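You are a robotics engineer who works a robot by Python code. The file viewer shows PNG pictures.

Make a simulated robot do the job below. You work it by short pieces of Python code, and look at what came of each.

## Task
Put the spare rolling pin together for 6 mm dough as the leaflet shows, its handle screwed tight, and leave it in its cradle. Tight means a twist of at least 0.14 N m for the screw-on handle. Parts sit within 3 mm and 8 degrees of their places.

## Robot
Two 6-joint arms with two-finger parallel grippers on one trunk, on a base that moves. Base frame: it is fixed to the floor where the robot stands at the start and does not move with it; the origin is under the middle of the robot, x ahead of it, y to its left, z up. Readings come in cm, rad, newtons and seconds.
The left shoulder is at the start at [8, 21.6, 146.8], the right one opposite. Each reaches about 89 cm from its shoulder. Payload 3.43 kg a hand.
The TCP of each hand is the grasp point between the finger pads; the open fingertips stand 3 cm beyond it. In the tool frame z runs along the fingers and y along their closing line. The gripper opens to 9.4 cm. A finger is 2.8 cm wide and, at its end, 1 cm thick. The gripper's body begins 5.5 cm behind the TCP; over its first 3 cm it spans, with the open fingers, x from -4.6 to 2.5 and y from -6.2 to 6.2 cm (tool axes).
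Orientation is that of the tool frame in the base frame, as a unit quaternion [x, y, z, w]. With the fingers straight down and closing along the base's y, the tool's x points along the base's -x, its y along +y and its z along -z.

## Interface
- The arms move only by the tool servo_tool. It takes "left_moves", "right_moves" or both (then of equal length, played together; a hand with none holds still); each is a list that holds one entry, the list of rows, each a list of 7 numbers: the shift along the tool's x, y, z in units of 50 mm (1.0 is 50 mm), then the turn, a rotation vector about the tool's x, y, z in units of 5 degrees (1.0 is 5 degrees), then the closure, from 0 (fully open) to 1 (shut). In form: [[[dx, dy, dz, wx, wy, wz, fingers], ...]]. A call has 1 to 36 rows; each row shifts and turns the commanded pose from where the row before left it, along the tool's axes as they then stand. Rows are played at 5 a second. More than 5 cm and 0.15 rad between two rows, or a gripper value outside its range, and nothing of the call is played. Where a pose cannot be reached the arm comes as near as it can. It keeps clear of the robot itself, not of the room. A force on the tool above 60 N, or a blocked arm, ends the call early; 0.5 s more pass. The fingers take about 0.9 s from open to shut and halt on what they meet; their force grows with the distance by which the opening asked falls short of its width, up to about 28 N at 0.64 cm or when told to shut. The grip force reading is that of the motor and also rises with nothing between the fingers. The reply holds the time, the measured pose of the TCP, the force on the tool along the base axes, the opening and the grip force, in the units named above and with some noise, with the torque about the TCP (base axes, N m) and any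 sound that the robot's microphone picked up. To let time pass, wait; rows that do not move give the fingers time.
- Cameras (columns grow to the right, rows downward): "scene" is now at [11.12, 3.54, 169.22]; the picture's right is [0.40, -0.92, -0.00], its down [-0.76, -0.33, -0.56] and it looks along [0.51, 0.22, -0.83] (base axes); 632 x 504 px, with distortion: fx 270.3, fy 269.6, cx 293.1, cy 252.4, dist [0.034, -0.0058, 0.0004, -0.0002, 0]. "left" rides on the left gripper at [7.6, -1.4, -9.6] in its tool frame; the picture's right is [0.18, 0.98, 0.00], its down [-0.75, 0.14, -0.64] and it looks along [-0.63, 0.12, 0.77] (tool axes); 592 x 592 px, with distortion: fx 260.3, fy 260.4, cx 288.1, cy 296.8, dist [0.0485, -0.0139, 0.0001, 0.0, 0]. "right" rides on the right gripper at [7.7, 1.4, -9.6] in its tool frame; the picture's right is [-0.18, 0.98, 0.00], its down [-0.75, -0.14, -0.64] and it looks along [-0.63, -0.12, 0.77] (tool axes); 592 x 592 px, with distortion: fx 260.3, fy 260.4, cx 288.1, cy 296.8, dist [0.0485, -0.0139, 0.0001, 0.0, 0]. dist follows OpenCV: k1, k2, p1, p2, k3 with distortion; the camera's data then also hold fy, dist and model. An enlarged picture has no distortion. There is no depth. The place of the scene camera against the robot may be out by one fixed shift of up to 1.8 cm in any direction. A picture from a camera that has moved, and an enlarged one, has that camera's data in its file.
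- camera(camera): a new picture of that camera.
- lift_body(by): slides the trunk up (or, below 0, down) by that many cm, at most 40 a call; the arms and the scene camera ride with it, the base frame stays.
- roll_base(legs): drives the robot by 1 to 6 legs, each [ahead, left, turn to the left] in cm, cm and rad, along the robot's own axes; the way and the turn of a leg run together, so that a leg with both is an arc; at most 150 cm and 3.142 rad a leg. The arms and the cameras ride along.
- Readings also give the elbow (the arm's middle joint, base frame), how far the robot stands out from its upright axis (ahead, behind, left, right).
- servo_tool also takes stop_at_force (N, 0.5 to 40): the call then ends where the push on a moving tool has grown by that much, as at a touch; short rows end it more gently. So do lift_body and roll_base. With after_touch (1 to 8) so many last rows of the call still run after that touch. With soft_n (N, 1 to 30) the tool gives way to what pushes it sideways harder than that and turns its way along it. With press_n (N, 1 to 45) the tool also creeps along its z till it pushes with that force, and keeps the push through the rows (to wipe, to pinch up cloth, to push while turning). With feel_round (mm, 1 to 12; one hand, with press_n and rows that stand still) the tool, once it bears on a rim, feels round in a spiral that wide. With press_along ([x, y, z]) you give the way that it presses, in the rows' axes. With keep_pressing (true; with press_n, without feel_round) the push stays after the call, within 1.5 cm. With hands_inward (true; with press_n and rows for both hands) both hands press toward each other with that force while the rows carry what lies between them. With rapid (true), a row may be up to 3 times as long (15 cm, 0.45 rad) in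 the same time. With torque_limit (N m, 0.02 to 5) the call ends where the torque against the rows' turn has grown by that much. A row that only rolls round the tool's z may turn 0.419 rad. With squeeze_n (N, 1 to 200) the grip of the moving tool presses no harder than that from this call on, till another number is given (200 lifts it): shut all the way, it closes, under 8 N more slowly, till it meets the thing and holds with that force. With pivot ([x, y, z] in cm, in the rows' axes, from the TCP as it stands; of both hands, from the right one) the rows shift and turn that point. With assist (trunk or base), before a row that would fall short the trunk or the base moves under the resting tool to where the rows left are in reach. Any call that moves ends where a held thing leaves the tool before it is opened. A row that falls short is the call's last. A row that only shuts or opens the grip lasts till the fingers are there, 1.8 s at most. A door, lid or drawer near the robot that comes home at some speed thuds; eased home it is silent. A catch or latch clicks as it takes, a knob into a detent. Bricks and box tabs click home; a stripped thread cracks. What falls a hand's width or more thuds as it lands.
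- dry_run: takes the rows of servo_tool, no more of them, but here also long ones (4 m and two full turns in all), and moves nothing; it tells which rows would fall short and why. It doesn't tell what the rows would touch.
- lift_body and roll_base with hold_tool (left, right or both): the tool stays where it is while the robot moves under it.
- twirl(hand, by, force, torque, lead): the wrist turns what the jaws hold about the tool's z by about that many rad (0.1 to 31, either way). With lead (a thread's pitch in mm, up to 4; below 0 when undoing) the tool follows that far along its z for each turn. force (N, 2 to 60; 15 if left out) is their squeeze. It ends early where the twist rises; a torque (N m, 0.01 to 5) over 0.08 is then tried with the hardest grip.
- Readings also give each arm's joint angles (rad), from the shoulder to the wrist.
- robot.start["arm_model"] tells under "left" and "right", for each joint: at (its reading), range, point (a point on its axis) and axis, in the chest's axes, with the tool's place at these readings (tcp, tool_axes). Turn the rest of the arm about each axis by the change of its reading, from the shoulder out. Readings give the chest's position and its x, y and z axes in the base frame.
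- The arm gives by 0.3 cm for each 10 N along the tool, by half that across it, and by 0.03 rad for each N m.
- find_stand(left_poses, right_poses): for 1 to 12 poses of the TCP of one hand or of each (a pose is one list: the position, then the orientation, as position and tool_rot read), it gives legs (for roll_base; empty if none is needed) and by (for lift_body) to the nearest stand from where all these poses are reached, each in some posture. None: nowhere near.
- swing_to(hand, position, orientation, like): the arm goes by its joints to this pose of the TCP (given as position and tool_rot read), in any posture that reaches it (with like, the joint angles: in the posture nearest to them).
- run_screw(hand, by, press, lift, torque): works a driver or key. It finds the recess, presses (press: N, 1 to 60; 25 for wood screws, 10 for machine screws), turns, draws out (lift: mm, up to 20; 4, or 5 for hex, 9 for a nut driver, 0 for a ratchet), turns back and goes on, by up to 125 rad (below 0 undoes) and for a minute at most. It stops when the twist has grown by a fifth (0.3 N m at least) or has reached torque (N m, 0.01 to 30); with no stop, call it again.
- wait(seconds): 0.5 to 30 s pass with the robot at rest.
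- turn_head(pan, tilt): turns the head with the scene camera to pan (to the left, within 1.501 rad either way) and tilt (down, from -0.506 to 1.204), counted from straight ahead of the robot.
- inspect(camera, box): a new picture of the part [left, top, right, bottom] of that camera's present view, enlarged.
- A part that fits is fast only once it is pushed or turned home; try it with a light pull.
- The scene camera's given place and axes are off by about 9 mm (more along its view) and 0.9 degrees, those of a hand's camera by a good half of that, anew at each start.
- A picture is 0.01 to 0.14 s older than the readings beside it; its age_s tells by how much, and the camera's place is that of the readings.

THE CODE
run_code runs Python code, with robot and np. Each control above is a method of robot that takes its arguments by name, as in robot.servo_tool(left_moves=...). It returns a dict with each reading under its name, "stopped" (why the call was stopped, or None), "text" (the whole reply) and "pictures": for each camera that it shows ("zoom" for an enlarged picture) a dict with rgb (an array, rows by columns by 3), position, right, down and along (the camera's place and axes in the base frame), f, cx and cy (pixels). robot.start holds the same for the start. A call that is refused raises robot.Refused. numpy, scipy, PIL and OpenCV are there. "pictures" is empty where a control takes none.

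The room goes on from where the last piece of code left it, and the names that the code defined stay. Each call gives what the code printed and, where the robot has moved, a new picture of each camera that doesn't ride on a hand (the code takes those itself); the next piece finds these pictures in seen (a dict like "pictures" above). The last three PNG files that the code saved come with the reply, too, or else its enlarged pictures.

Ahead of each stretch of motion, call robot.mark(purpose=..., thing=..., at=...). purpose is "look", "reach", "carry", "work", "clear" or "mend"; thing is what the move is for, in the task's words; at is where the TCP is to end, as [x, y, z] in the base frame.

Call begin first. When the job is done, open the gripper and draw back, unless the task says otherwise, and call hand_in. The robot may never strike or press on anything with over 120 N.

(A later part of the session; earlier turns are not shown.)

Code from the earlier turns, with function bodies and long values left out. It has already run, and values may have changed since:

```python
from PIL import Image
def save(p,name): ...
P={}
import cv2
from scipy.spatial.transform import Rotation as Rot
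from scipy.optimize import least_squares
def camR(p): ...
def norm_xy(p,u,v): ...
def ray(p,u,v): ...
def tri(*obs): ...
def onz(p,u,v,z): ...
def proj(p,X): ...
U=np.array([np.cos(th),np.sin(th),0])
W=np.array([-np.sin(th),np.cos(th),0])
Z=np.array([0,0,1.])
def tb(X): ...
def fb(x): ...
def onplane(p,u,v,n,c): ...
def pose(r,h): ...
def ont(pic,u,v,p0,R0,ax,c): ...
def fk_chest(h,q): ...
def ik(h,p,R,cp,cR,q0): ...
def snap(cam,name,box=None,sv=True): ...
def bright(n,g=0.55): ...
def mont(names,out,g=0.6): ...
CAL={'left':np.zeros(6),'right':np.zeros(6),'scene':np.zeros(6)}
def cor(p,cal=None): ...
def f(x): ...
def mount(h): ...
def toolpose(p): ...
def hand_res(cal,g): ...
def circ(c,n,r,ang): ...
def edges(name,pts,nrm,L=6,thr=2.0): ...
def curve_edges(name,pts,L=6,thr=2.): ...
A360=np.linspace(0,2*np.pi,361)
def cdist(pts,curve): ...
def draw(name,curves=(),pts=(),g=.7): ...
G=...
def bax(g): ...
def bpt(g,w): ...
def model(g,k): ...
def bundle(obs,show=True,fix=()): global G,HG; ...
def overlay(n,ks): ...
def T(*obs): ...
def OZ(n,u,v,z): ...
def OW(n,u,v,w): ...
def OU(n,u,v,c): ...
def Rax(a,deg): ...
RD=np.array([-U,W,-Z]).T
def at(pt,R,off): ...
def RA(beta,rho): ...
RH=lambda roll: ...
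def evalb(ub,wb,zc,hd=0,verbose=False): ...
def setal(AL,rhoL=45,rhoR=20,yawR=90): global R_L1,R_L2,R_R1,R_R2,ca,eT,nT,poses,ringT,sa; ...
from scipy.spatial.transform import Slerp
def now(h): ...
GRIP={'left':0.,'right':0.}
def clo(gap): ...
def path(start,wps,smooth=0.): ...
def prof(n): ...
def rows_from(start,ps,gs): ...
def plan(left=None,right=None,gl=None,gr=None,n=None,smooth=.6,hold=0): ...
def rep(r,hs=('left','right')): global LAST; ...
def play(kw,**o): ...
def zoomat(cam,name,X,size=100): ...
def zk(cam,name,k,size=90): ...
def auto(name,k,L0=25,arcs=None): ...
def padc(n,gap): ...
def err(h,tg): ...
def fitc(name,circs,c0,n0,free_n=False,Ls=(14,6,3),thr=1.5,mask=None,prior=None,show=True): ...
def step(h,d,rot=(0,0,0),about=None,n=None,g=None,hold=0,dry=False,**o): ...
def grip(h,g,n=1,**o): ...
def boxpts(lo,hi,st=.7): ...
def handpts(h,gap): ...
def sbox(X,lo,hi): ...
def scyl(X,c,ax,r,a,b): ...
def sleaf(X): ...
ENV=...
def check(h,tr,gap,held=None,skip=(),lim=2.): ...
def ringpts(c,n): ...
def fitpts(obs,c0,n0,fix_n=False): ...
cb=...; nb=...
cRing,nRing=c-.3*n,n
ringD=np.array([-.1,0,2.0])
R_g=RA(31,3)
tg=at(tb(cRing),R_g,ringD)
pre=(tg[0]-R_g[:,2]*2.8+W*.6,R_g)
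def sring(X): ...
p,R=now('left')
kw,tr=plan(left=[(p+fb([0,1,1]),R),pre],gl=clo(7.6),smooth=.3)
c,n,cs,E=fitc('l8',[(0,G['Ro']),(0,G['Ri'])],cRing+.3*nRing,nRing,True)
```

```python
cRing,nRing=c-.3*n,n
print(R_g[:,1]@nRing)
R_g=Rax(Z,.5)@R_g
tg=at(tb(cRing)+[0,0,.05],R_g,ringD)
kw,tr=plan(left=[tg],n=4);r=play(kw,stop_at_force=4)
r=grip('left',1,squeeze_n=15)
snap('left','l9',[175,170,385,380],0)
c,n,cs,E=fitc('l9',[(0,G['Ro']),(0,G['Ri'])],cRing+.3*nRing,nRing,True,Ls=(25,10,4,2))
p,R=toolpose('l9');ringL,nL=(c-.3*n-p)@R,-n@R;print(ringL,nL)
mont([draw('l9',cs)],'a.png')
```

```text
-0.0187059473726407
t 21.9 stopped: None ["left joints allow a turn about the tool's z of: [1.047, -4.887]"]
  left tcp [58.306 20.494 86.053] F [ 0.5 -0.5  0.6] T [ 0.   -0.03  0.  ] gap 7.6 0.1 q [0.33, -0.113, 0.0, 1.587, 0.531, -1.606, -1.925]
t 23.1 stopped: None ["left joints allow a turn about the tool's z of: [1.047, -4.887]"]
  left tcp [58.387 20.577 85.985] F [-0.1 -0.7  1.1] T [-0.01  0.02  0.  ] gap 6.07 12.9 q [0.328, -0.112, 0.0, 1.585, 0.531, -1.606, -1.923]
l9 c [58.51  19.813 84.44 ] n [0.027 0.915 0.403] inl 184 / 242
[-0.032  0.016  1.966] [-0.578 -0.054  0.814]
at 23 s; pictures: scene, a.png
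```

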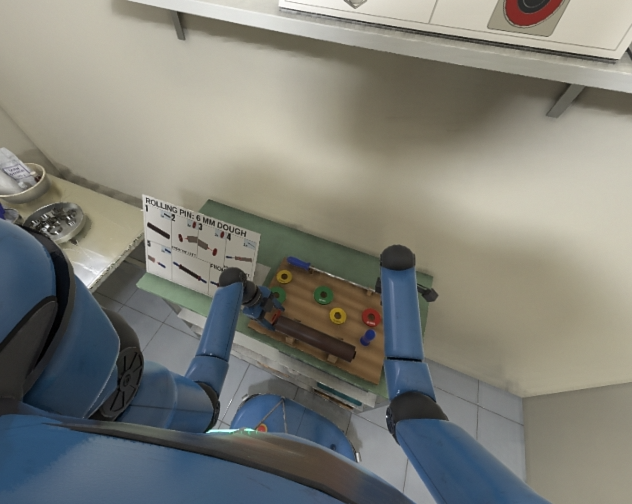

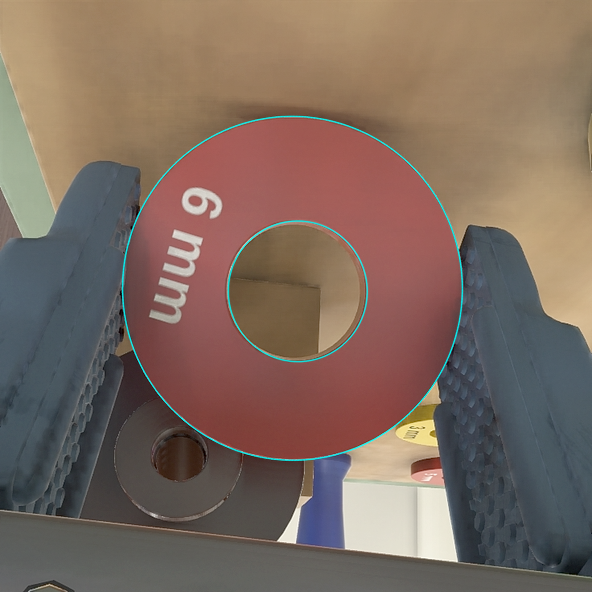

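```python
del ENV['ring']
R_L2=RA(54.7,36)
tgL=at([56.65,18.9,87.15],R_L2,ringL)
p,R=now('left');sl=Slerp([0,1],Rot.from_matrix([R,R_L2]))
kw,tr=plan(left=[at([58.2,20,85.6],sl(.2).as_matrix(),ringL),at([56.8,20,87.1],sl(.85).as_matrix(),ringL),tgL],smooth=.3);d=robot.dry_run(**kw)['text'];print(d)
check('left',tr['left'],6.1,ringpts(ringL,nL))
robot.mark(purpose='carry',thing='left 6 mm ring',at=(tgL[0]-1.2*W).tolist())
assert d.startswith('every')
r=play(kw);err('left',tgL)
snap('left','l10',[175,180,395,400],0)
p,R=toolpose('l10');zoomat('left','l10z',[p+R@ringL],80)
c,n,cs,E=fitc('l10',[(0,G['Ro']),(0,G['Ri'])],p+R@(ringL-.3*nL),-R@nL,True);print((c-.3*n-p)@R,-n@R)
zoomat('scene','s10',fb([[56.7,18.5,87.1]]),45)
mont([draw('l10',cs),'l10z'],'a.png');mont(['s10'],'b.png')
```

```text
every row is in reach
left 9 {('fing', 'board'): (1.05, 0), ('fing', 'barrel'): (0.51, 8), ('fing', 'rings'): (1.9, 0), ('held', 'board'): (0.12, 0), ('held', 'table'): (1.22, 0), ('held', 'barrel'): (0.13, 0)} q [ 0.658 -0.177  0.     1.451  1.029 -1.654 -2.683]
t 25.4 stopped: None ["left joints allow a turn about the tool's z of: [0.175, -5.585]"]
  left tcp [55.801 20.537 88.135] F [0.2 0.3 0. ] T [-0.02 -0.01 -0.02] gap 6.07 12.7 q [0.658, -0.185, 0.0, 1.461, 1.033, -1.653, -2.679]
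  err pos [-0.184  0.014  0.096] rot deg [-0.176 -0.038  0.278]
l10 c [56.489 19.176 87.251] n [0.031 0.999 0.014] inl 179 / 241
[-0.048  0.017  2.001] [-0.584 -0.039  0.811]
at 25 s; pictures: scene, a.png, b.png
```

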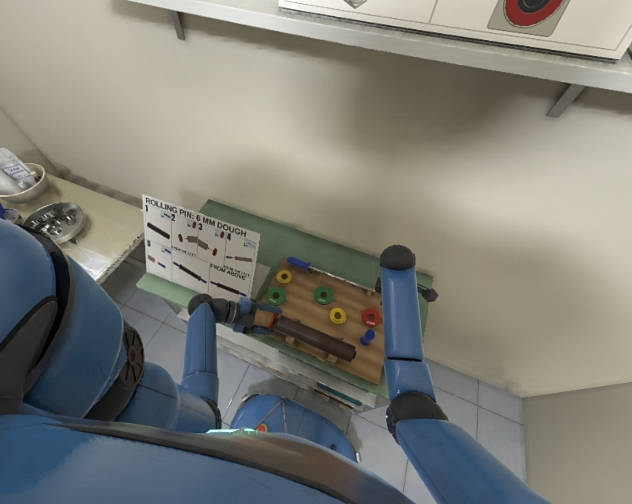

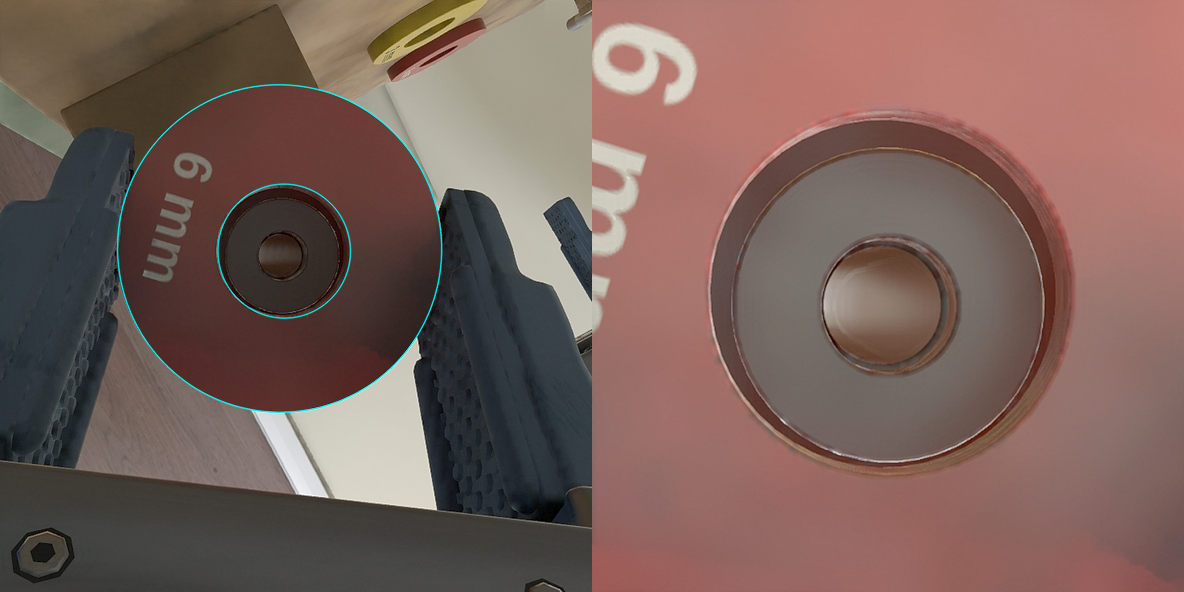

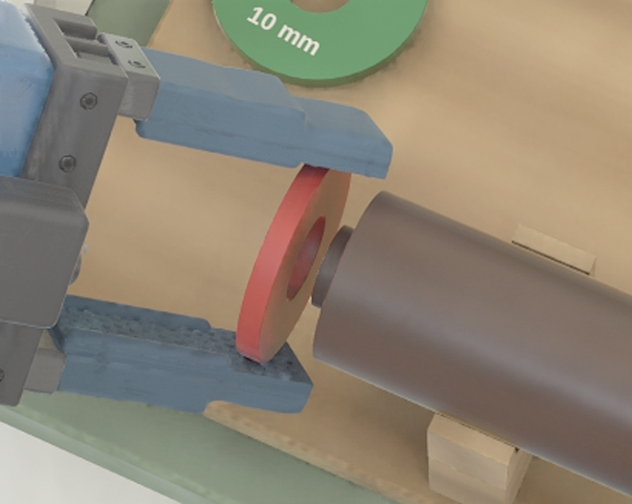

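```python
cb,nb,cs2,E=fitc('l10z',[(0,1.2)],fitpts([('l10z',0,1.2,[(141,303),(453,305),(297,148),(297,462)])],fb([56.6,18,87.2]),W,True)[0],W,False,Ls=(3,2))
o=cor('l10z')['position'];print('cam',tb(o))
cb2=o+(cb-o)*(18.05-o@W)/((cb-o)@W);print('stub at known w',tb(cb2),'ring inner face',tb(c-.6*n))
c_s,n_s=fitpts([('s10',0,3.1,[(262,360),(258,330),(277,255),(326,170),(350,180),(343,225)]),('s10',0,1.27,[(323,216),(288,298),(296,248),(319,258)]),('s10',.6,3.1,[(237,335),(256,250),(303,167),(243,356)])],fb([56.6,18.6,87.2]),W)
c_s,n_s,cs3,E=fitc('s10',[(0,3.1),(0,1.27),(.6,3.1)],c_s,n_s,True,Ls=(3,2))
mont([draw('l10z',cs2+[proj(cor('l10z'),circ(c-k*n,n,1.27,A360)) for k in(0,.6)]),draw('s10',cs3+[proj(cor('s10'),circ(*model(G,k),A360)) for k in('BL.o','BL.s')])],'a.png')
```

```text
c [56.519 17.858 87.374] n [-0.  1.  0.] res [-0. -0.  0.  0.]
l10z c [56.503 17.946 87.36 ] n [-0.  1.  0.] inl 106 / 121
cam [55.422 32.649 86.76 ]
stub at known w [56.496 18.05  87.356] ring inner face [56.47  18.576 87.242]
c [57.077 19.084 85.172] n [ 0.003  0.997 -0.072] res [-1.3 -0.5  0.7 -1.9 -1.8 -0.7  1.5 -1.7  2.   1.7  0.7  1.5 -1.5  2. ]
s10 c [56.922 18.978 85.796] n [-0.001  1.    -0.03 ] inl 236 / 309
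at 25 s; pictures: a.png
```

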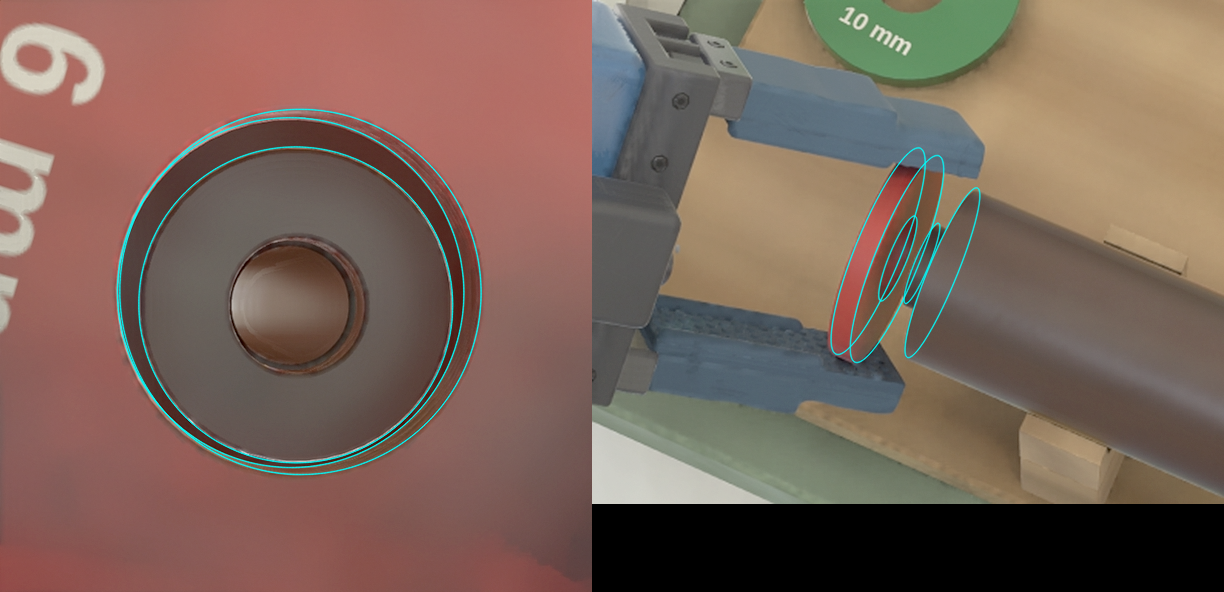

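```python
ringL,nL=(c-.3*n-p)@R,-n@R
stubL=cb2.copy()
r=step('left',[.025,-.4,.115],rot=[0,0,.7],about=ringL,n=2)
def ringstub(h,name,rT,nT_,stub0,sgn):
    p,R=now(h);snap(h,name,[175,175,400,400],0);zoomat(h,name+'z',[p+R@rT],80)
    c,n,cs,E=fitc(name,[(0,G['Ro']),(0,G['Ri'])],p+R@(rT-.3*nT_),-R@nT_,True,Ls=(6,3,2))
    cb,nb,cs2,E=fitc(name+'z',[(0,1.19),(0,.535)],c+stub0,W*sgn,False,Ls=(8,4,2))
    print('ring in tool',(c-.3*n-p)@R,-n@R,'stub - ring mid',tb(cb-(c-.3*n)))
    zoomat('scene','s'+name,[c],45)
    mont([draw(name+'z',cs2[:1]),'s'+name],'a.png');return c,n,cb
c,n,cb=ringstub('left','l11',ringL,nL,-.78*W,1)
```

```text
t 26.1 stopped: None ["left joints allow a turn about the tool's z of: [0.349, -5.585]"]
  left tcp [55.81  20.12  88.236] F [ 0.8 -0.8 -0.5] T [0.01 0.03 0.01] gap 6.07 12.3 q [0.646, -0.197, 0.0, 1.475, 1.038, -1.637, -2.665]
l11 c [56.495 18.767 87.361] n [0.011 1.    0.029] inl 218 / 239
l11z c [56.546 18.125 87.384] n [-0.  1.  0.] inl 172 / 242
ring in tool [-0.054  0.016  1.993] [-0.568 -0.037  0.822] stub - ring mid [ 0.054 -0.343  0.032]
at 26 s; pictures: scene, a.png
```

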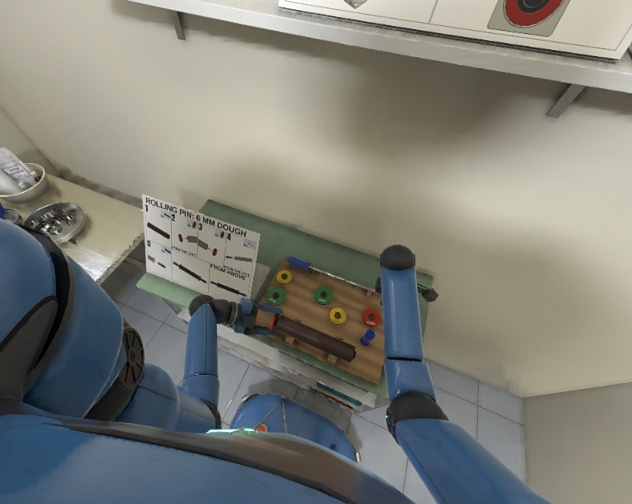

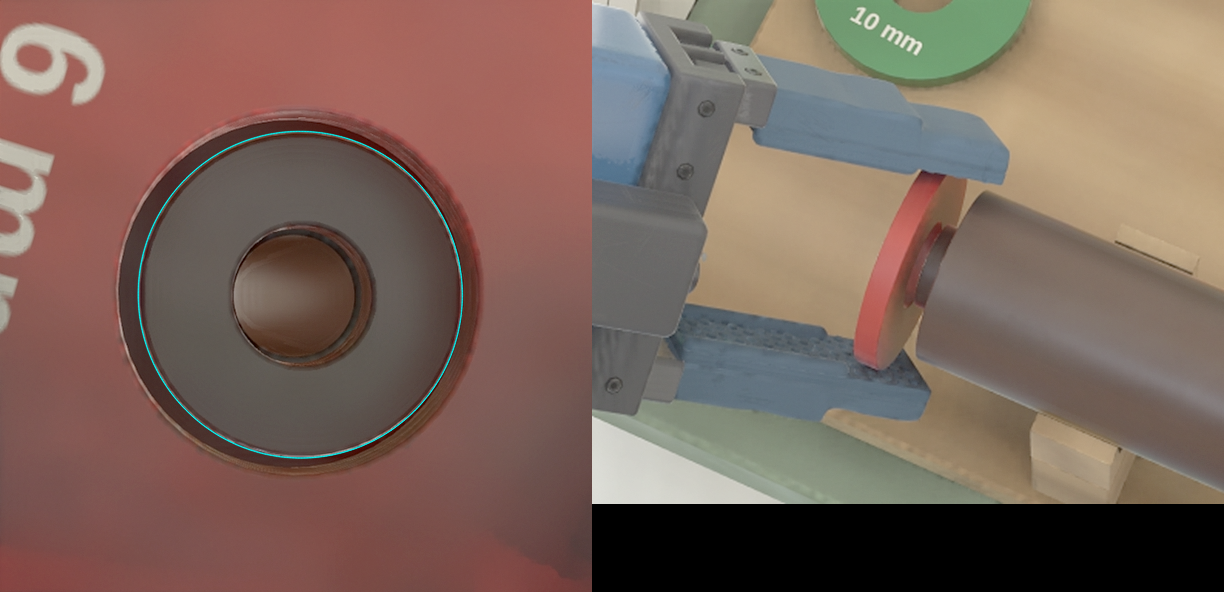

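```python
def multi(h,steps,g=None,hold=0,about=None,**o):
    p,R=now(h);st=(p,R);tr=[];off=np.zeros(3) if about is None else np.array(about,float)
    for s in steps:
        s=list(s)+[0]*(6-len(s));R2=Rot.from_rotvec(np.radians(fb(np.array(s[3:],float)))).as_matrix()@R
        p=p+R@off+fb(np.array(s[:3],float))-R2@off;R=R2;tr.append((p,R))
    g=GRIP[h] if g is None else g
    return play({h+'_moves':[rows_from(st,tr,[g]*len(tr))+[[0.]*6+[g]]*hold]},**o)
robot.mark(purpose='work',thing='left 6 mm ring',at=(now('left')[0]-.8*W).tolist())
r=multi('left',[[.055,-.06,.03],[0,-.25,0],[0,-.25,0],[0,-.15,0],[0,-.1,0]],stop_at_force=2.5)
c,n,cb=ringstub('left','l12',ringL,nL,0*W,1)
```

```text
t 27.4 stopped: None ["left joints allow a turn about the tool's z of: [0.349, -5.585]"]
  left tcp [55.95  19.358 88.186] F [ 0.3 -0.2 -0.3] T [-0.02 -0.01  0.  ] gap 6.07 13.3 q [0.62, -0.208, 0.0, 1.484, 1.047, -1.614, -2.655]
l12 c [56.631 18.004 87.305] n [0.004 1.    0.023] inl 214 / 241
l12z c [56.603 17.834 87.346] n [-0.  1.  0.] inl 183 / 242
ring in tool [-0.055  0.011  1.995] [-0.569 -0.029  0.822] stub - ring mid [-0.027  0.13   0.049]
at 27 s; pictures: scene, a.png
```

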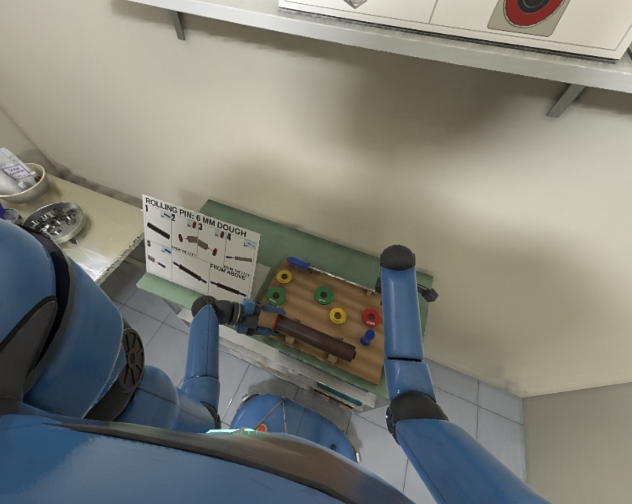

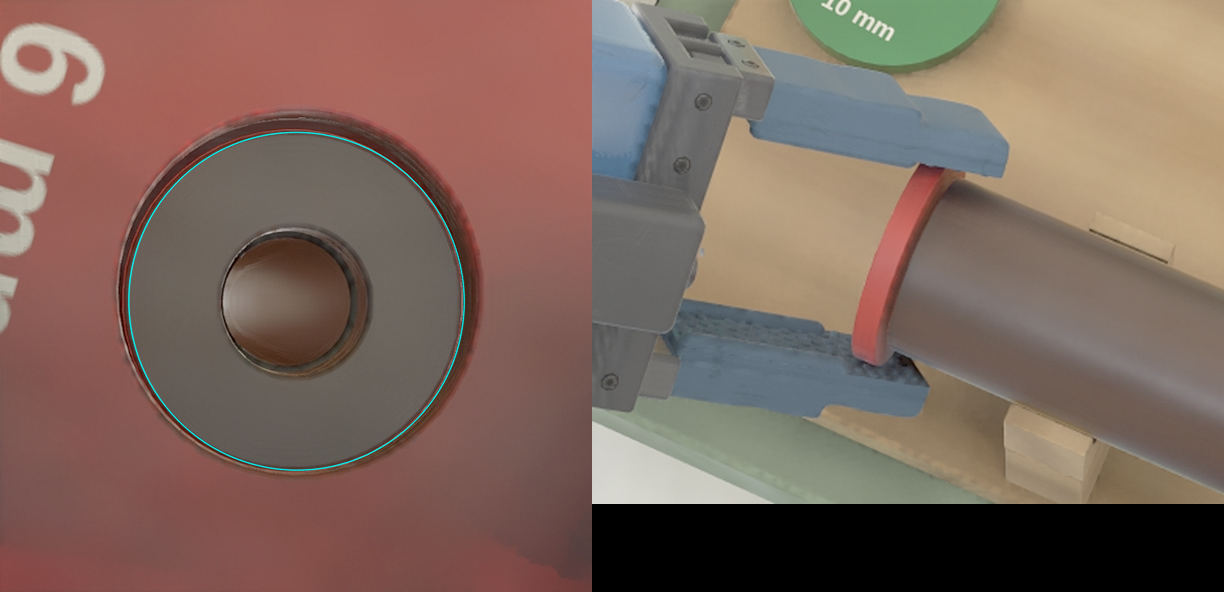

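```python
def fitw(name,circs,w0,Ls=(5,3,2),u0=56.65,z0=87.1):
    return fitc(name,circs,fb([u0,w0,z0]),W,False,Ls=Ls,prior=lambda c,n:np.array([(c[2]-z0)*30]*20))
for nm,w in (('s10',18.7),('sl11',18.3),('sl12',17.5)): out=fitw(nm,[(0,3.1),(.6,3.1)],w)
out2=fitw('s10',[(0,2.5),(.65,1.19)],17.4);out2=fitw('sl11',[(0,2.5)],17.4)
print([tb(P[n]['position']) for n in('s10','sl11','sl12')])
def resnap(cam,name,ref):
    return snap(cam,name,ref,0)
def shift(n1,n2,roi):
    a,b=P[n1],P[n2];k=b['f']/a['f'];M=np.array([[k,0,b['cx']-k*a['cx']],[0,k,b['cy']-k*a['cy']]])
    g1=cv2.cvtColor(a['rgb'],cv2.COLOR_RGB2GRAY).astype(np.float32);g2=cv2.warpAffine(cv2.cvtColor(b['rgb'],cv2.COLOR_RGB2GRAY).astype(np.float32),M,g1.shape[::-1],flags=cv2.INTER_LINEAR|cv2.WARP_INVERSE_MAP)
    x0,y0,x1,y1=roi;m=cv2.matchTemplate(g2,g1[y0:y1,x0:x1],cv2.TM_CCOEFF_NORMED);j,i=np.unravel_index(m.argmax(),m.shape)
    sp=lambda l,c,r:(l-r)/(2*(l-2*c+r));return np.array([i-x0+sp(*m[j,i-1:i+2]),j-y0+sp(*m[j-1:j+2,i])]),float(m.max())
zk('right','r12_B','BR.o');print(shift('r2_B','r12_B',(150,190,410,320)))
Image.fromarray(cv2.resize(bright('sl12')[140:400,220:440],None,fx=3,fy=3,interpolation=cv2.INTER_CUBIC)).save('a.png')
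```

```text
s10 c [56.498 18.764 87.1  ] n [-0.  1.  0.] inl 114 / 209
sl11 c [56.489 18.303 87.1  ] n [-0.  1.  0.] inl 124 / 217
sl12 c [56.635 17.586 87.1  ] n [-0.  1.  0.] inl 132 / 186
s10 c [56.618 17.389 87.1  ] n [-0.  1.  0.] inl 171 / 204
sl11 c [56.624 17.38  87.1  ] n [-0.  1.  0.] inl 92 / 96
[array([ 31.117,   3.088, 169.22 ]), array([ 31.112,   3.068, 169.22 ]), array([ 31.114,   3.078, 169.22 ])]
(array([12.087,  0.588]), 0.9803823828697205)
at 27 s; pictures: a.png
```

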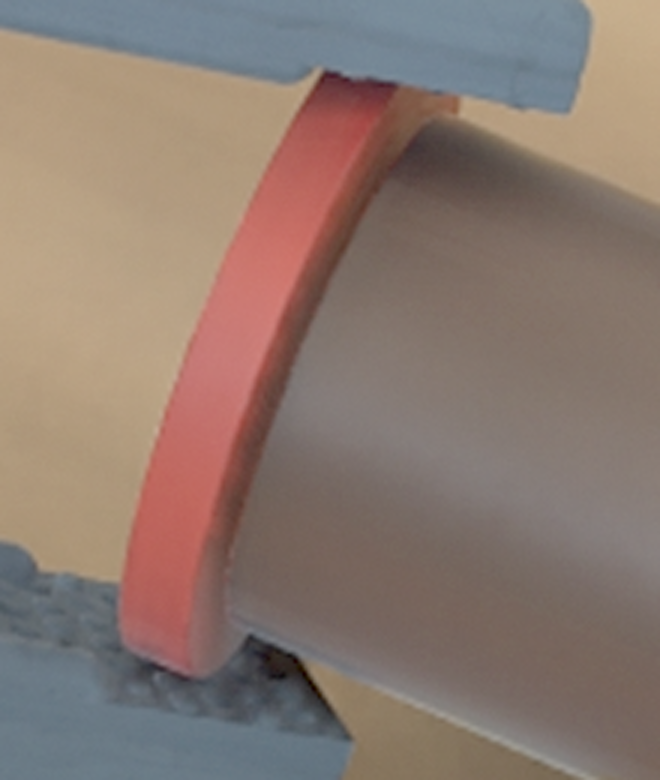

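```python
r=multi('left',[[-.01,-.12,.02],[0,-.07,0],[0,-.05,0]],stop_at_force=2.5,hold=2)
c,n,cb=ringstub('left','l13',ringL,nL,0.05*W,1)
out=fitw('sl13',[(0,3.1),(.6,3.1)],17.4)
zk('right','r13_B','BR.o');print(shift('r12_B','r13_B',(150,190,410,320)))
```

```text
t 28.6 stopped: None ["left joints allow a turn about the tool's z of: [0.349, -5.585]"]
  left tcp [56.054 19.117 88.257] F [ 0.1  1.3 -0.9] T [ 0.02 -0.03  0.01] gap 6.07 13.4 q [0.614, -0.211, 0.0, 1.491, 1.047, -1.611, -2.651]
l13 c [56.744 17.772 87.369] n [0.007 1.    0.018] inl 220 / 237
l13z c [56.764 17.721 87.364] n [-0.  1.  0.] inl 187 / 242
ring in tool [-0.048  0.011  1.993] [-0.576 -0.028  0.817] stub - ring mid [0.022 0.249 0.   ]
sl13 c [56.573 17.431 87.1  ] n [-0.  1.  0.] inl 95 / 170
(array([-0.128, -4.   ]), 0.9936269521713257)
at 29 s; pictures: scene, a.png
```

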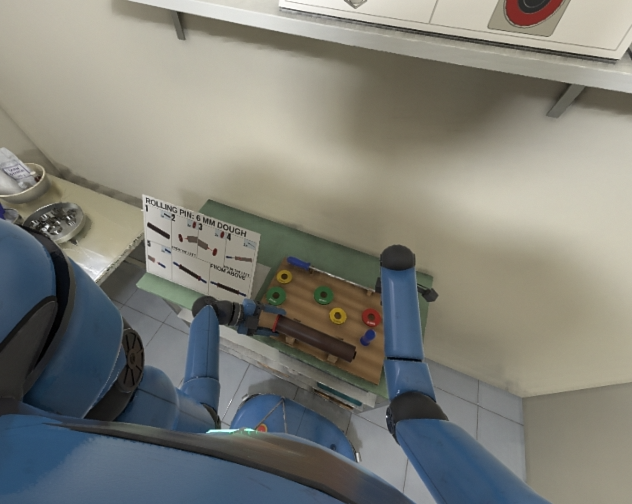

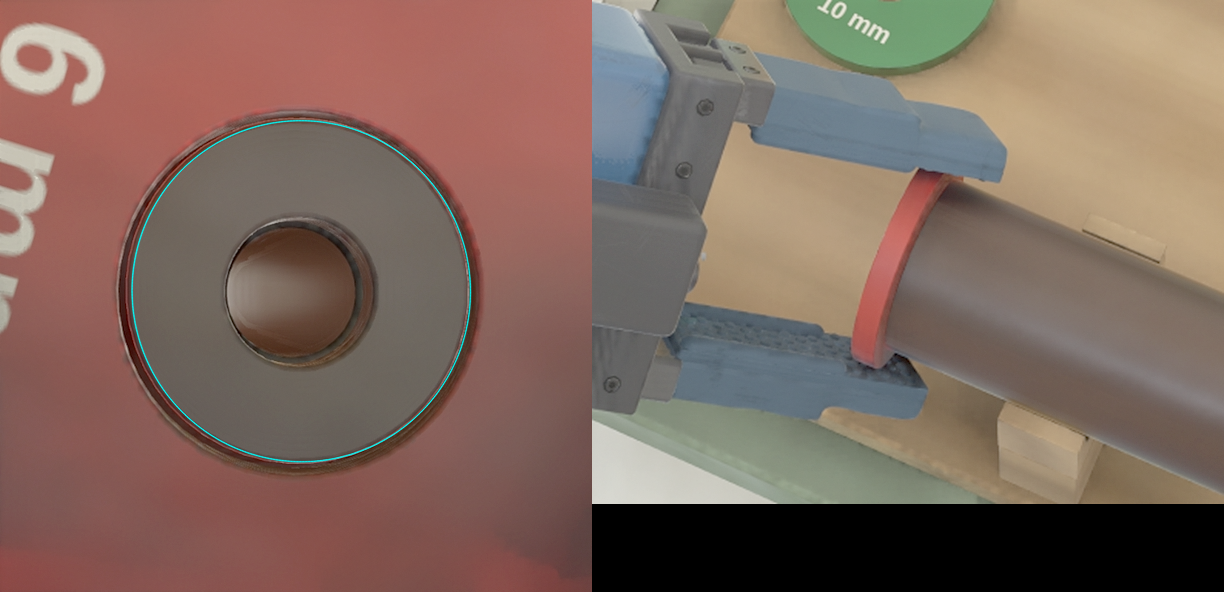

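```python
CAL['left'][2]-=.2;CAL['right'][2]-=.22
G['zr']+=.22;G['zb']+=.22;G['Ro']=3.1;G['Ri']=1.268;G['ub']=56.63;G['wbl']-=.04;G['wbr']-=.02
ringV=np.array([0,0,2.72]);nV=np.array([0,0,1.])
R_R1=Rax(Z,80)@RD
tgR=at([G['uR'],G['wR'],81.55+.3+1.2],R_R1,ringV)
kw,tr=plan(right=[tgR]);d=robot.dry_run(**kw)['text'];print(d);check('right',tr['right'],7.5,lim=2.5)
assert d.startswith('every')
robot.mark(purpose='reach',thing='right 6 mm ring',at=(tgR[0]-1.2*Z).tolist())
r=play(kw);err('right',tgR)
zk('right','r14','R.o',190)
c,n,cs,E=fitc('r14',[(0,G['Ro']),(0,G['Ri'])],fb([G['uR'],G['wR'],G['zr']]),Z,Ls=(20,8,3))
p,R=toolpose('r14');print('needed',tb(c-.3*Z-p-R@ringV))
mont([draw('r14',cs)],'a.png')
```

```text
every row is in reach
right 6 {('fing', 'handle'): (1.47, 5), ('fing', 'board'): (1.17, 5), ('fing', 'table'): (2.27, 5), ('fing', 'axle'): (2.29, 5), ('body', 'handle'): (2.33, 5)} q [-0.272  0.326  0.     1.129  0.    -1.455 -1.125]
t 30.2 stopped: None ["right joints allow a turn about the tool's z of: [4.014, -1.745]"]
  right tcp [72.488 -9.661 85.68 ] F [-0.1  1.7  0.3] T [-0.03  0.01  0.02] gap 7.48 0.0 q [-0.271, 0.325, 0.0, 1.129, -0.002, -1.456, -1.126]
  err pos [-0.028  0.003 -0.09 ] rot deg [-0.159 -0.003  0.038]
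r14 c [72.358 -9.547 82.112] n [0. 0. 1.] inl 203 / 242
needed [-0.131  0.122 -1.148]
at 30 s; pictures: scene, a.png
```

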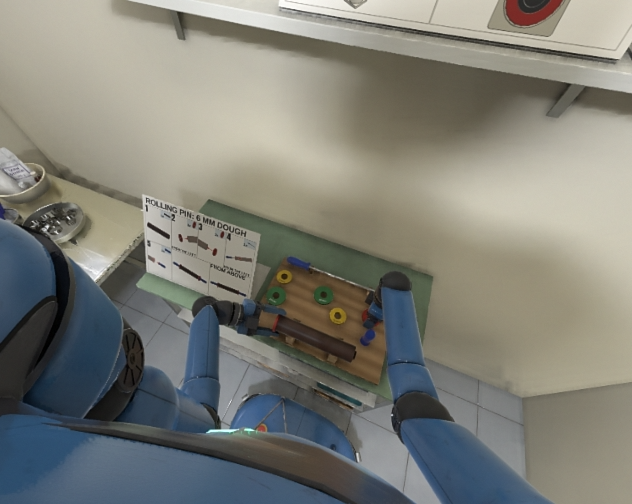

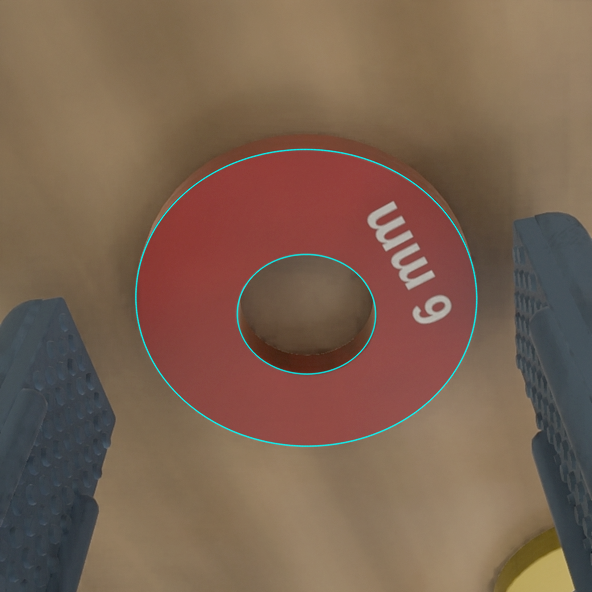

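```python
r=multi('right',[[-.13,.12,-.5],[0,0,-.35],[0,0,-.2],[0,0,-.1],[0,0,-.1],[0,0,-.1]],stop_at_force=3)
r=grip('right',1,squeeze_n=14)
def held_ring(name,rT,nT_):
    snap('right',name,[185,160,395,370],0);p,R=toolpose(name)
    c,n,cs,E=fitc(name,[(0,G['Ro']),(0,G['Ri'])],p+R@(rT-.3*nT_),-R@nT_,True,Ls=(8,4,2))
    a,b=(c-.3*n-p)@R,-n@R;print('in tool',a,b);return a,b,draw(name,cs)
ringR,nR,im1=held_ring('r15',ringV,nV)
if 5.9<r['right_finger_gap']<6.3 and ringR[2]<2.95:
    robot.mark(purpose='carry',thing='right 6 mm ring',at=at([56.63,-7.0,87.28],RH(-90),ringR)[0].tolist())
    r=step('right',[0,0,1.5],n=2)
    ringR,nR,im2=held_ring('r16',ringR,nR);mont([im1,im2],'a.png')
else: mont([im1],'a.png')
```

```text
t 32.1 stopped: stopped in row 6 (right hand): the force on the tool changed by as much as was asked; the commanded pose now lies on the row's line, as far along as the tool got ["right joints allow a turn about the tool's z of: [4.014, -1.745]", "stopped in row 6 (right hand): the force on the tool changed by as much as was asked; the commanded pose now lies on the row's line, as far along as the tool got"]
  right tcp [72.352 -9.651 84.672] F [-0.3 -1.   1. ] T [0.02 0.06 0.03] gap 7.48 0.0 q [-0.276, 0.333, 0.0, 1.082, -0.002, -1.415, -1.124]
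t 33.4 stopped: None ["right joints allow a turn about the tool's z of: [4.014, -1.745]"]
  right tcp [72.336 -9.64  84.679] F [-0.4  0.4  1.6] T [0.05 0.01 0.04] gap 6.11 13.9 q [-0.276, 0.332, 0.0, 1.082, -0.002, -1.415, -1.122]
r15 c [72.33  -9.697 82.272] n [0.    0.008 1.   ] inl 208 / 242
in tool [ 0.052 -0.002  2.707] [ 0.005 -0.001  1.   ]
t 34.1 stopped: None ["right joints allow a turn about the tool's z of: [4.014, -1.745]"]
  right tcp [72.391 -9.444 86.188] F [ 0.1 -0.2 -1. ] T [-0.01 -0.02  0.  ] gap 6.11 13.3 q [-0.276, 0.318, 0.0, 1.154, -0.002, -1.471, -1.122]
r16 c [72.382 -9.492 83.773] n [-0.     0.004  1.   ] inl 212 / 242
in tool [ 0.046 -0.001  2.715] [ 0.003 -0.001  1.   ]
at 34 s; pictures: scene, a.png
```

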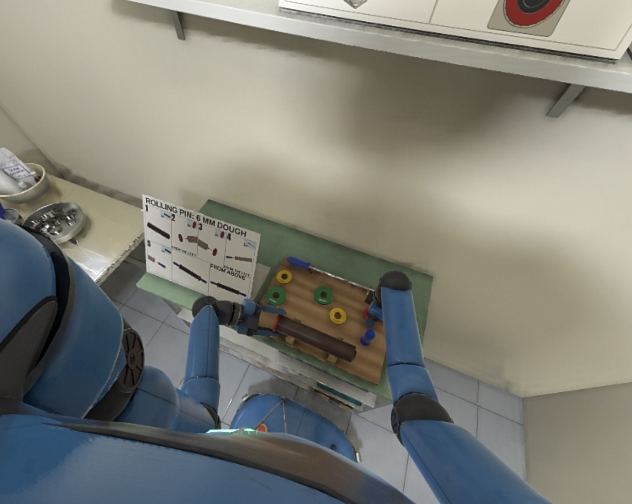

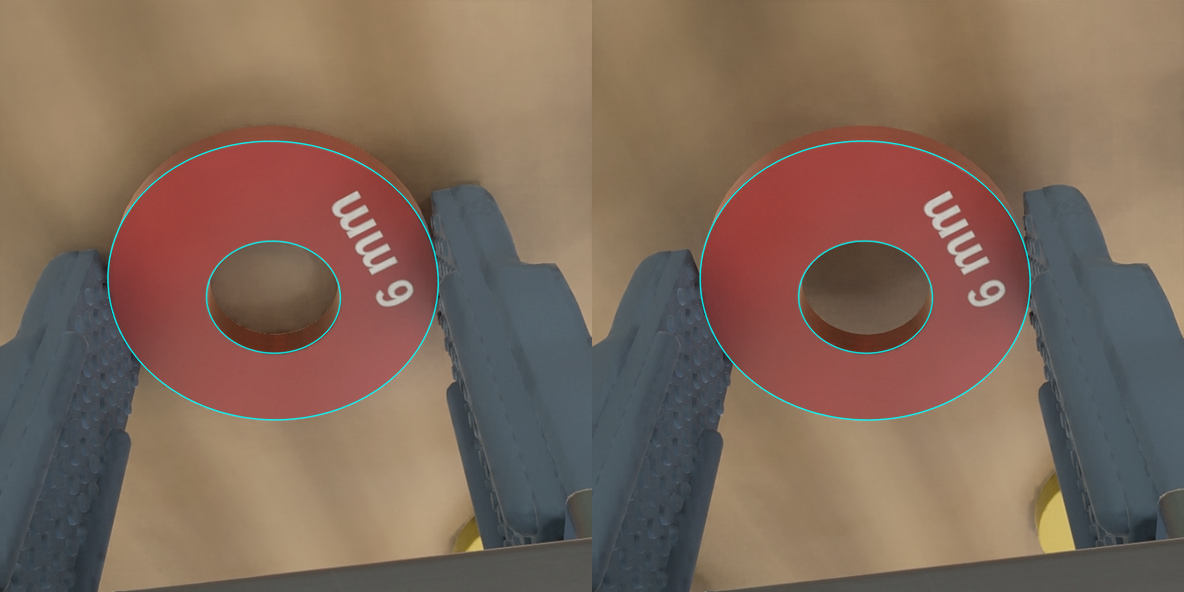

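```python
R_R2=RH(-90)
p,R=now('right');sl=Slerp([0,1],Rot.from_matrix([R,R_R2]))
tgR=at([56.6,-9.6,87.3],R_R2,ringR)
wps=[at([71.5,-15.5,88],sl(.3).as_matrix(),ringR),at([63,-17,89.5],sl(.72).as_matrix(),ringR),at([56.7,-12.5,87.5],R_R2,ringR),tgR]
kw,tr=plan(right=wps);d=robot.dry_run(**kw)['text'];print(d);check('right',tr['right'],6.1,ringpts(ringR,nR),lim=2.5)
```

```text
every row is in reach
right 19 {('fing', 'board'): (1.25, 18), ('fing', 'handle'): (2.02, 0), ('held', 'board'): (1.82, 0), ('fing', 'table'): (2.35, 18), ('body', 'board'): (1.64, 18), ('body', 'table'): (2.3, 18), ('held', 'barrel'): (1.95, 18)} q [ 0.358  0.171  0.     0.652  1.321 -1.831 -0.781]
at 34 s; pictures: scene
```

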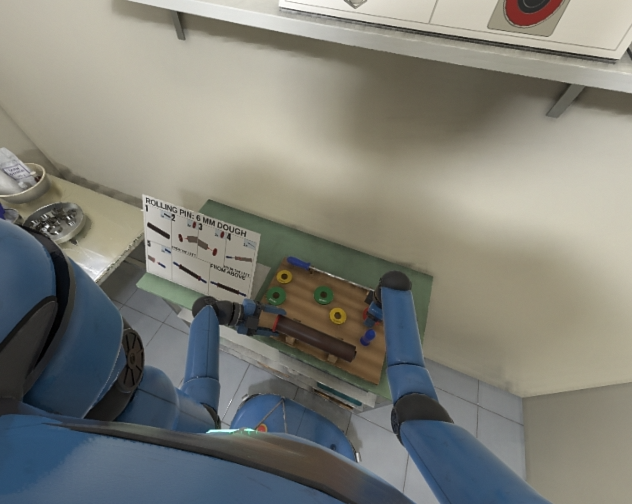

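```python
r=play(kw);err('right',tgR)
ringR,nR,im2=held_ring('r17',ringR,nR)
zoomat('scene','s17',fb([[56.7,-10,87.1]]),55)
snap('left','l17',None,0)
mont([overlay('r17',['BR.o','BR.s']),overlay('s17',['BR.o','BR.s'])],'a.png')
p,R=now('left');zoomat('left','l17z',[p+R@ringL],80);mont(['l17','l17z'],'b.png')
```

```text
t 38.3 stopped: None ["right joints allow a turn about the tool's z of: [3.665, -2.094]"]
  right tcp [ 56.45  -12.503  87.363] F [ 0.7 -0.8  0. ] T [0.   0.01 0.02] gap 6.11 14.0 q [0.363, 0.176, 0.0, 0.637, 1.318, -1.834, -0.792]
  err pos [-0.196 -0.188  0.062] rot deg [ 0.212 -0.166 -0.075]
r17 c [ 56.403 -10.087  87.371] n [-0.001 -1.    -0.002] inl 211 / 242
in tool [ 0.05  -0.001  2.716] [ 0.    -0.002  1.   ]
at 38 s; pictures: scene, a.png, b.png
```

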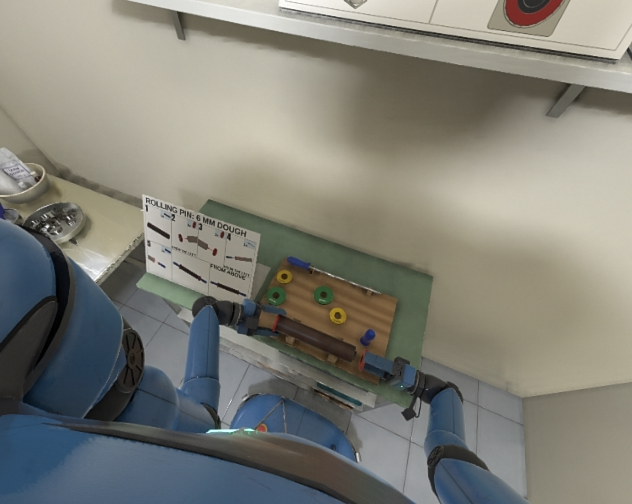

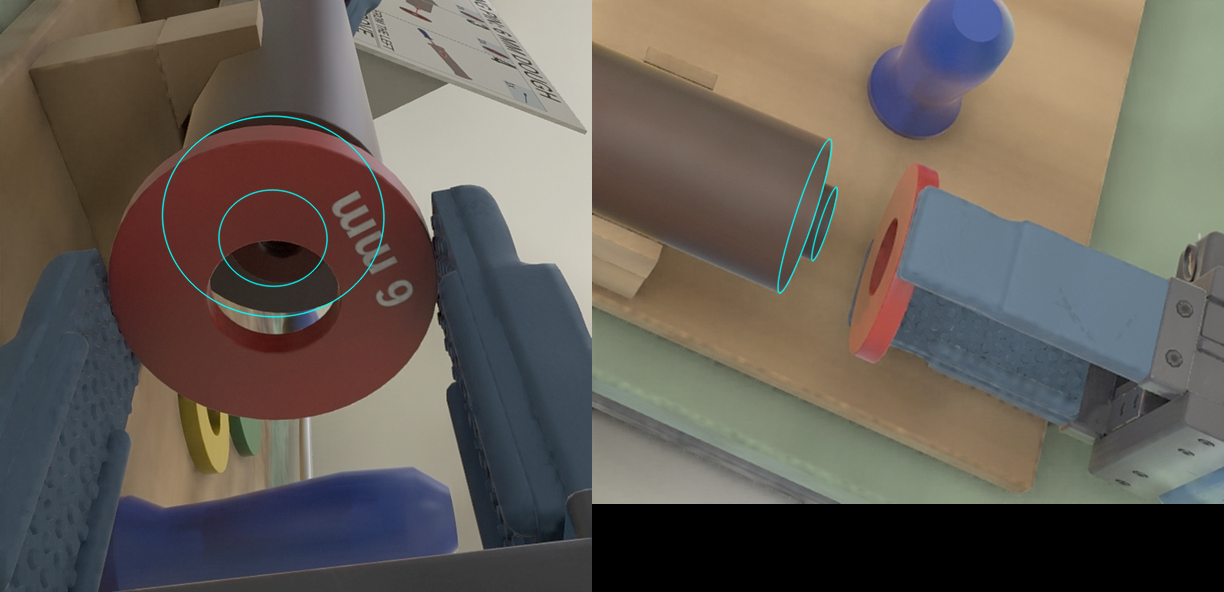

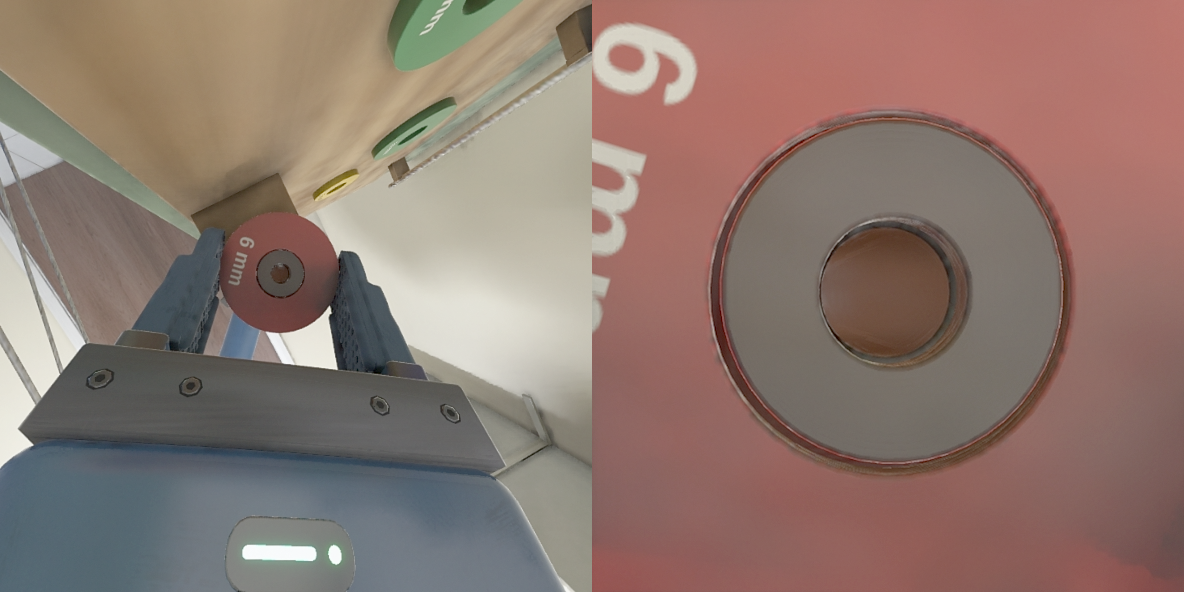

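```python
def jointfit(items,x0,Ls=(6,3,2),thr=1.2):
    """items: (picture, fn(x, ang)->3D points, angles for edge search, mask or None, weight)"""
    x=np.array(x0,float);C={it[0]:cor(it[0]) for it in items}
    for L in Ls:
        E=[]
        for nm,fn,ang,mask,wt in items:
            e=curve_edges(nm,proj(C[nm],fn(x,ang)),L,thr);E.append(e[mask(e)] if mask and len(e) else e)
        s=least_squares(lambda x:np.concatenate([it[4]*cdist(e,proj(C[it[0]],it[1](x,A360))) for e,it in zip(E,items) if len(e)]),x,loss='cauchy',f_scale=max(.6,L/6));x=s.x
    ims=[draw(nm,[proj(C[nm],it[1](x,it[2])) for it in items if it[0]==nm],[e[::2] for e,it in zip(E,items) if it[0]==nm],.55) for nm in C]
    print('x',x,'inl',int((abs(s.fun)<1).sum()),len(s.fun));return x,ims
def inside(poly,e,m=0): return np.array([cv2.pointPolygonTest(poly.astype(np.float32),(float(a),float(b)),True)>m for a,b in e],bool)
def arc(a,b,n=50): return np.radians(np.linspace(a,b,n))
def relring(tag,d0):
    rn,sn='r'+tag+'z','s'+tag+'z'
    snap('right',rn,[222,180,342,300],0);zoomat('scene',sn,fb([[56.7,-8,87.2]]),40)
    p,R=toolpose(rn);cr=p+R@ringR;pc=cor(rn)
    pr=lambda o,r:proj(pc,circ(cr+o*W,W,r,A360))
    vis=lambda e:(inside(pr(.3,1.268),e,3)&inside(pr(-.3,1.268),e,3))|(~inside(pr(.3,3.1),e,-3)&~inside(pr(-.3,3.1),e,-3))
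    cb=lambda x:fb([x[3],x[4],G['zb']])
    # circ angle 0 = +u, 90 = -z
    items=[(rn,lambda x,a:circ(cr+fb(x[:3]),W,2.5,a),A360[::3],vis,1),(rn,lambda x,a:circ(cr+fb(x[:3])-.65*W,W,1.19,a),A360[::3],vis,1),(rn,lambda x,a:circ(cr+fb(x[:3])-.65*W,W,.535,a),A360[::6],vis,1),
      (sn,lambda x,a:circ(cb(x),W,2.5,a),arc(170,370),None,1),
      (sn,lambda x,a:circ(cb(x)-fb(x[:3])+.3*W,W,3.1,a),arc(150,385),None,1),(sn,lambda x,a:circ(cb(x)-fb(x[:3])-.3*W,W,3.1,a),arc(160,235,25),None,1)]
    x,ims=jointfit(items,list(d0)+[56.62,-6.7]);mont(ims,'a.png');return x
x=relring('17',[.15,3.1,0])
```

```text
x [ 0.156  3.059  0.118 56.572 -6.678] inl 194 240
at 38 s; pictures: a.png
```

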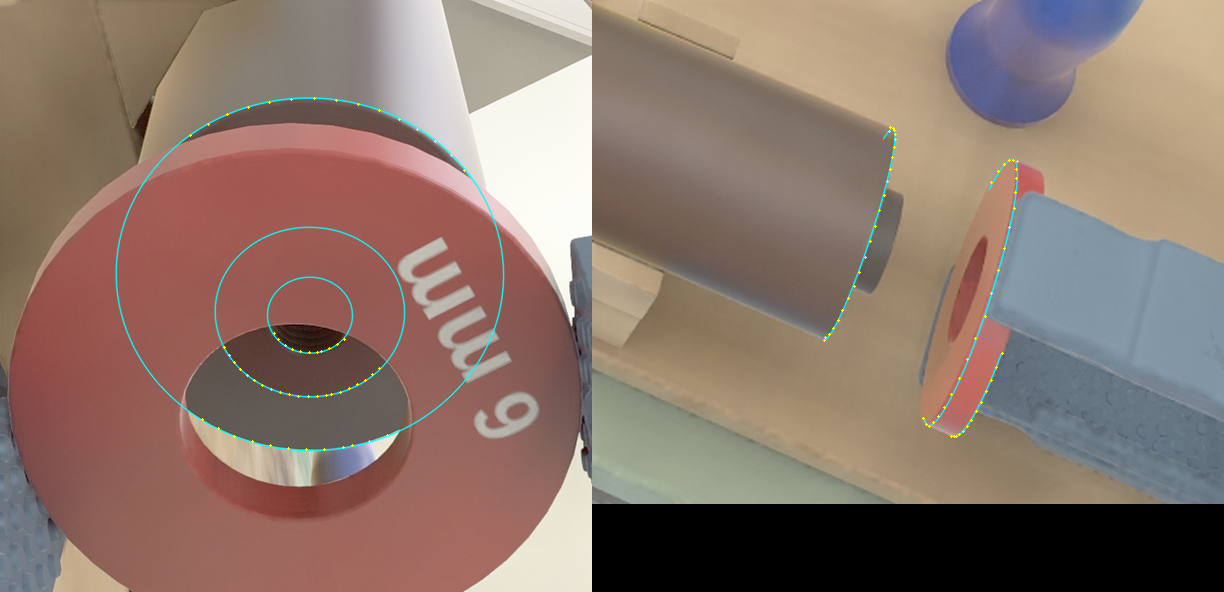

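```python
r=multi('right',[[.156,1.,.118],[0,.6,0],[0,.3,0]])
x=relring('18',[0,1.16,0])
```

```text
t 39.2 stopped: None ["right joints allow a turn about the tool's z of: [3.665, -2.094]"]
  right tcp [ 56.721 -10.61   87.357] F [ 0.3 -1.   0.3] T [0.01 0.02 0.01] gap 6.11 13.3 q [0.3, 0.157, 0.0, 0.668, 1.367, -1.792, -0.77]
x [-0.119  1.089  0.052 56.575 -6.684] inl 184 242
at 39 s; pictures: scene, a.png
```

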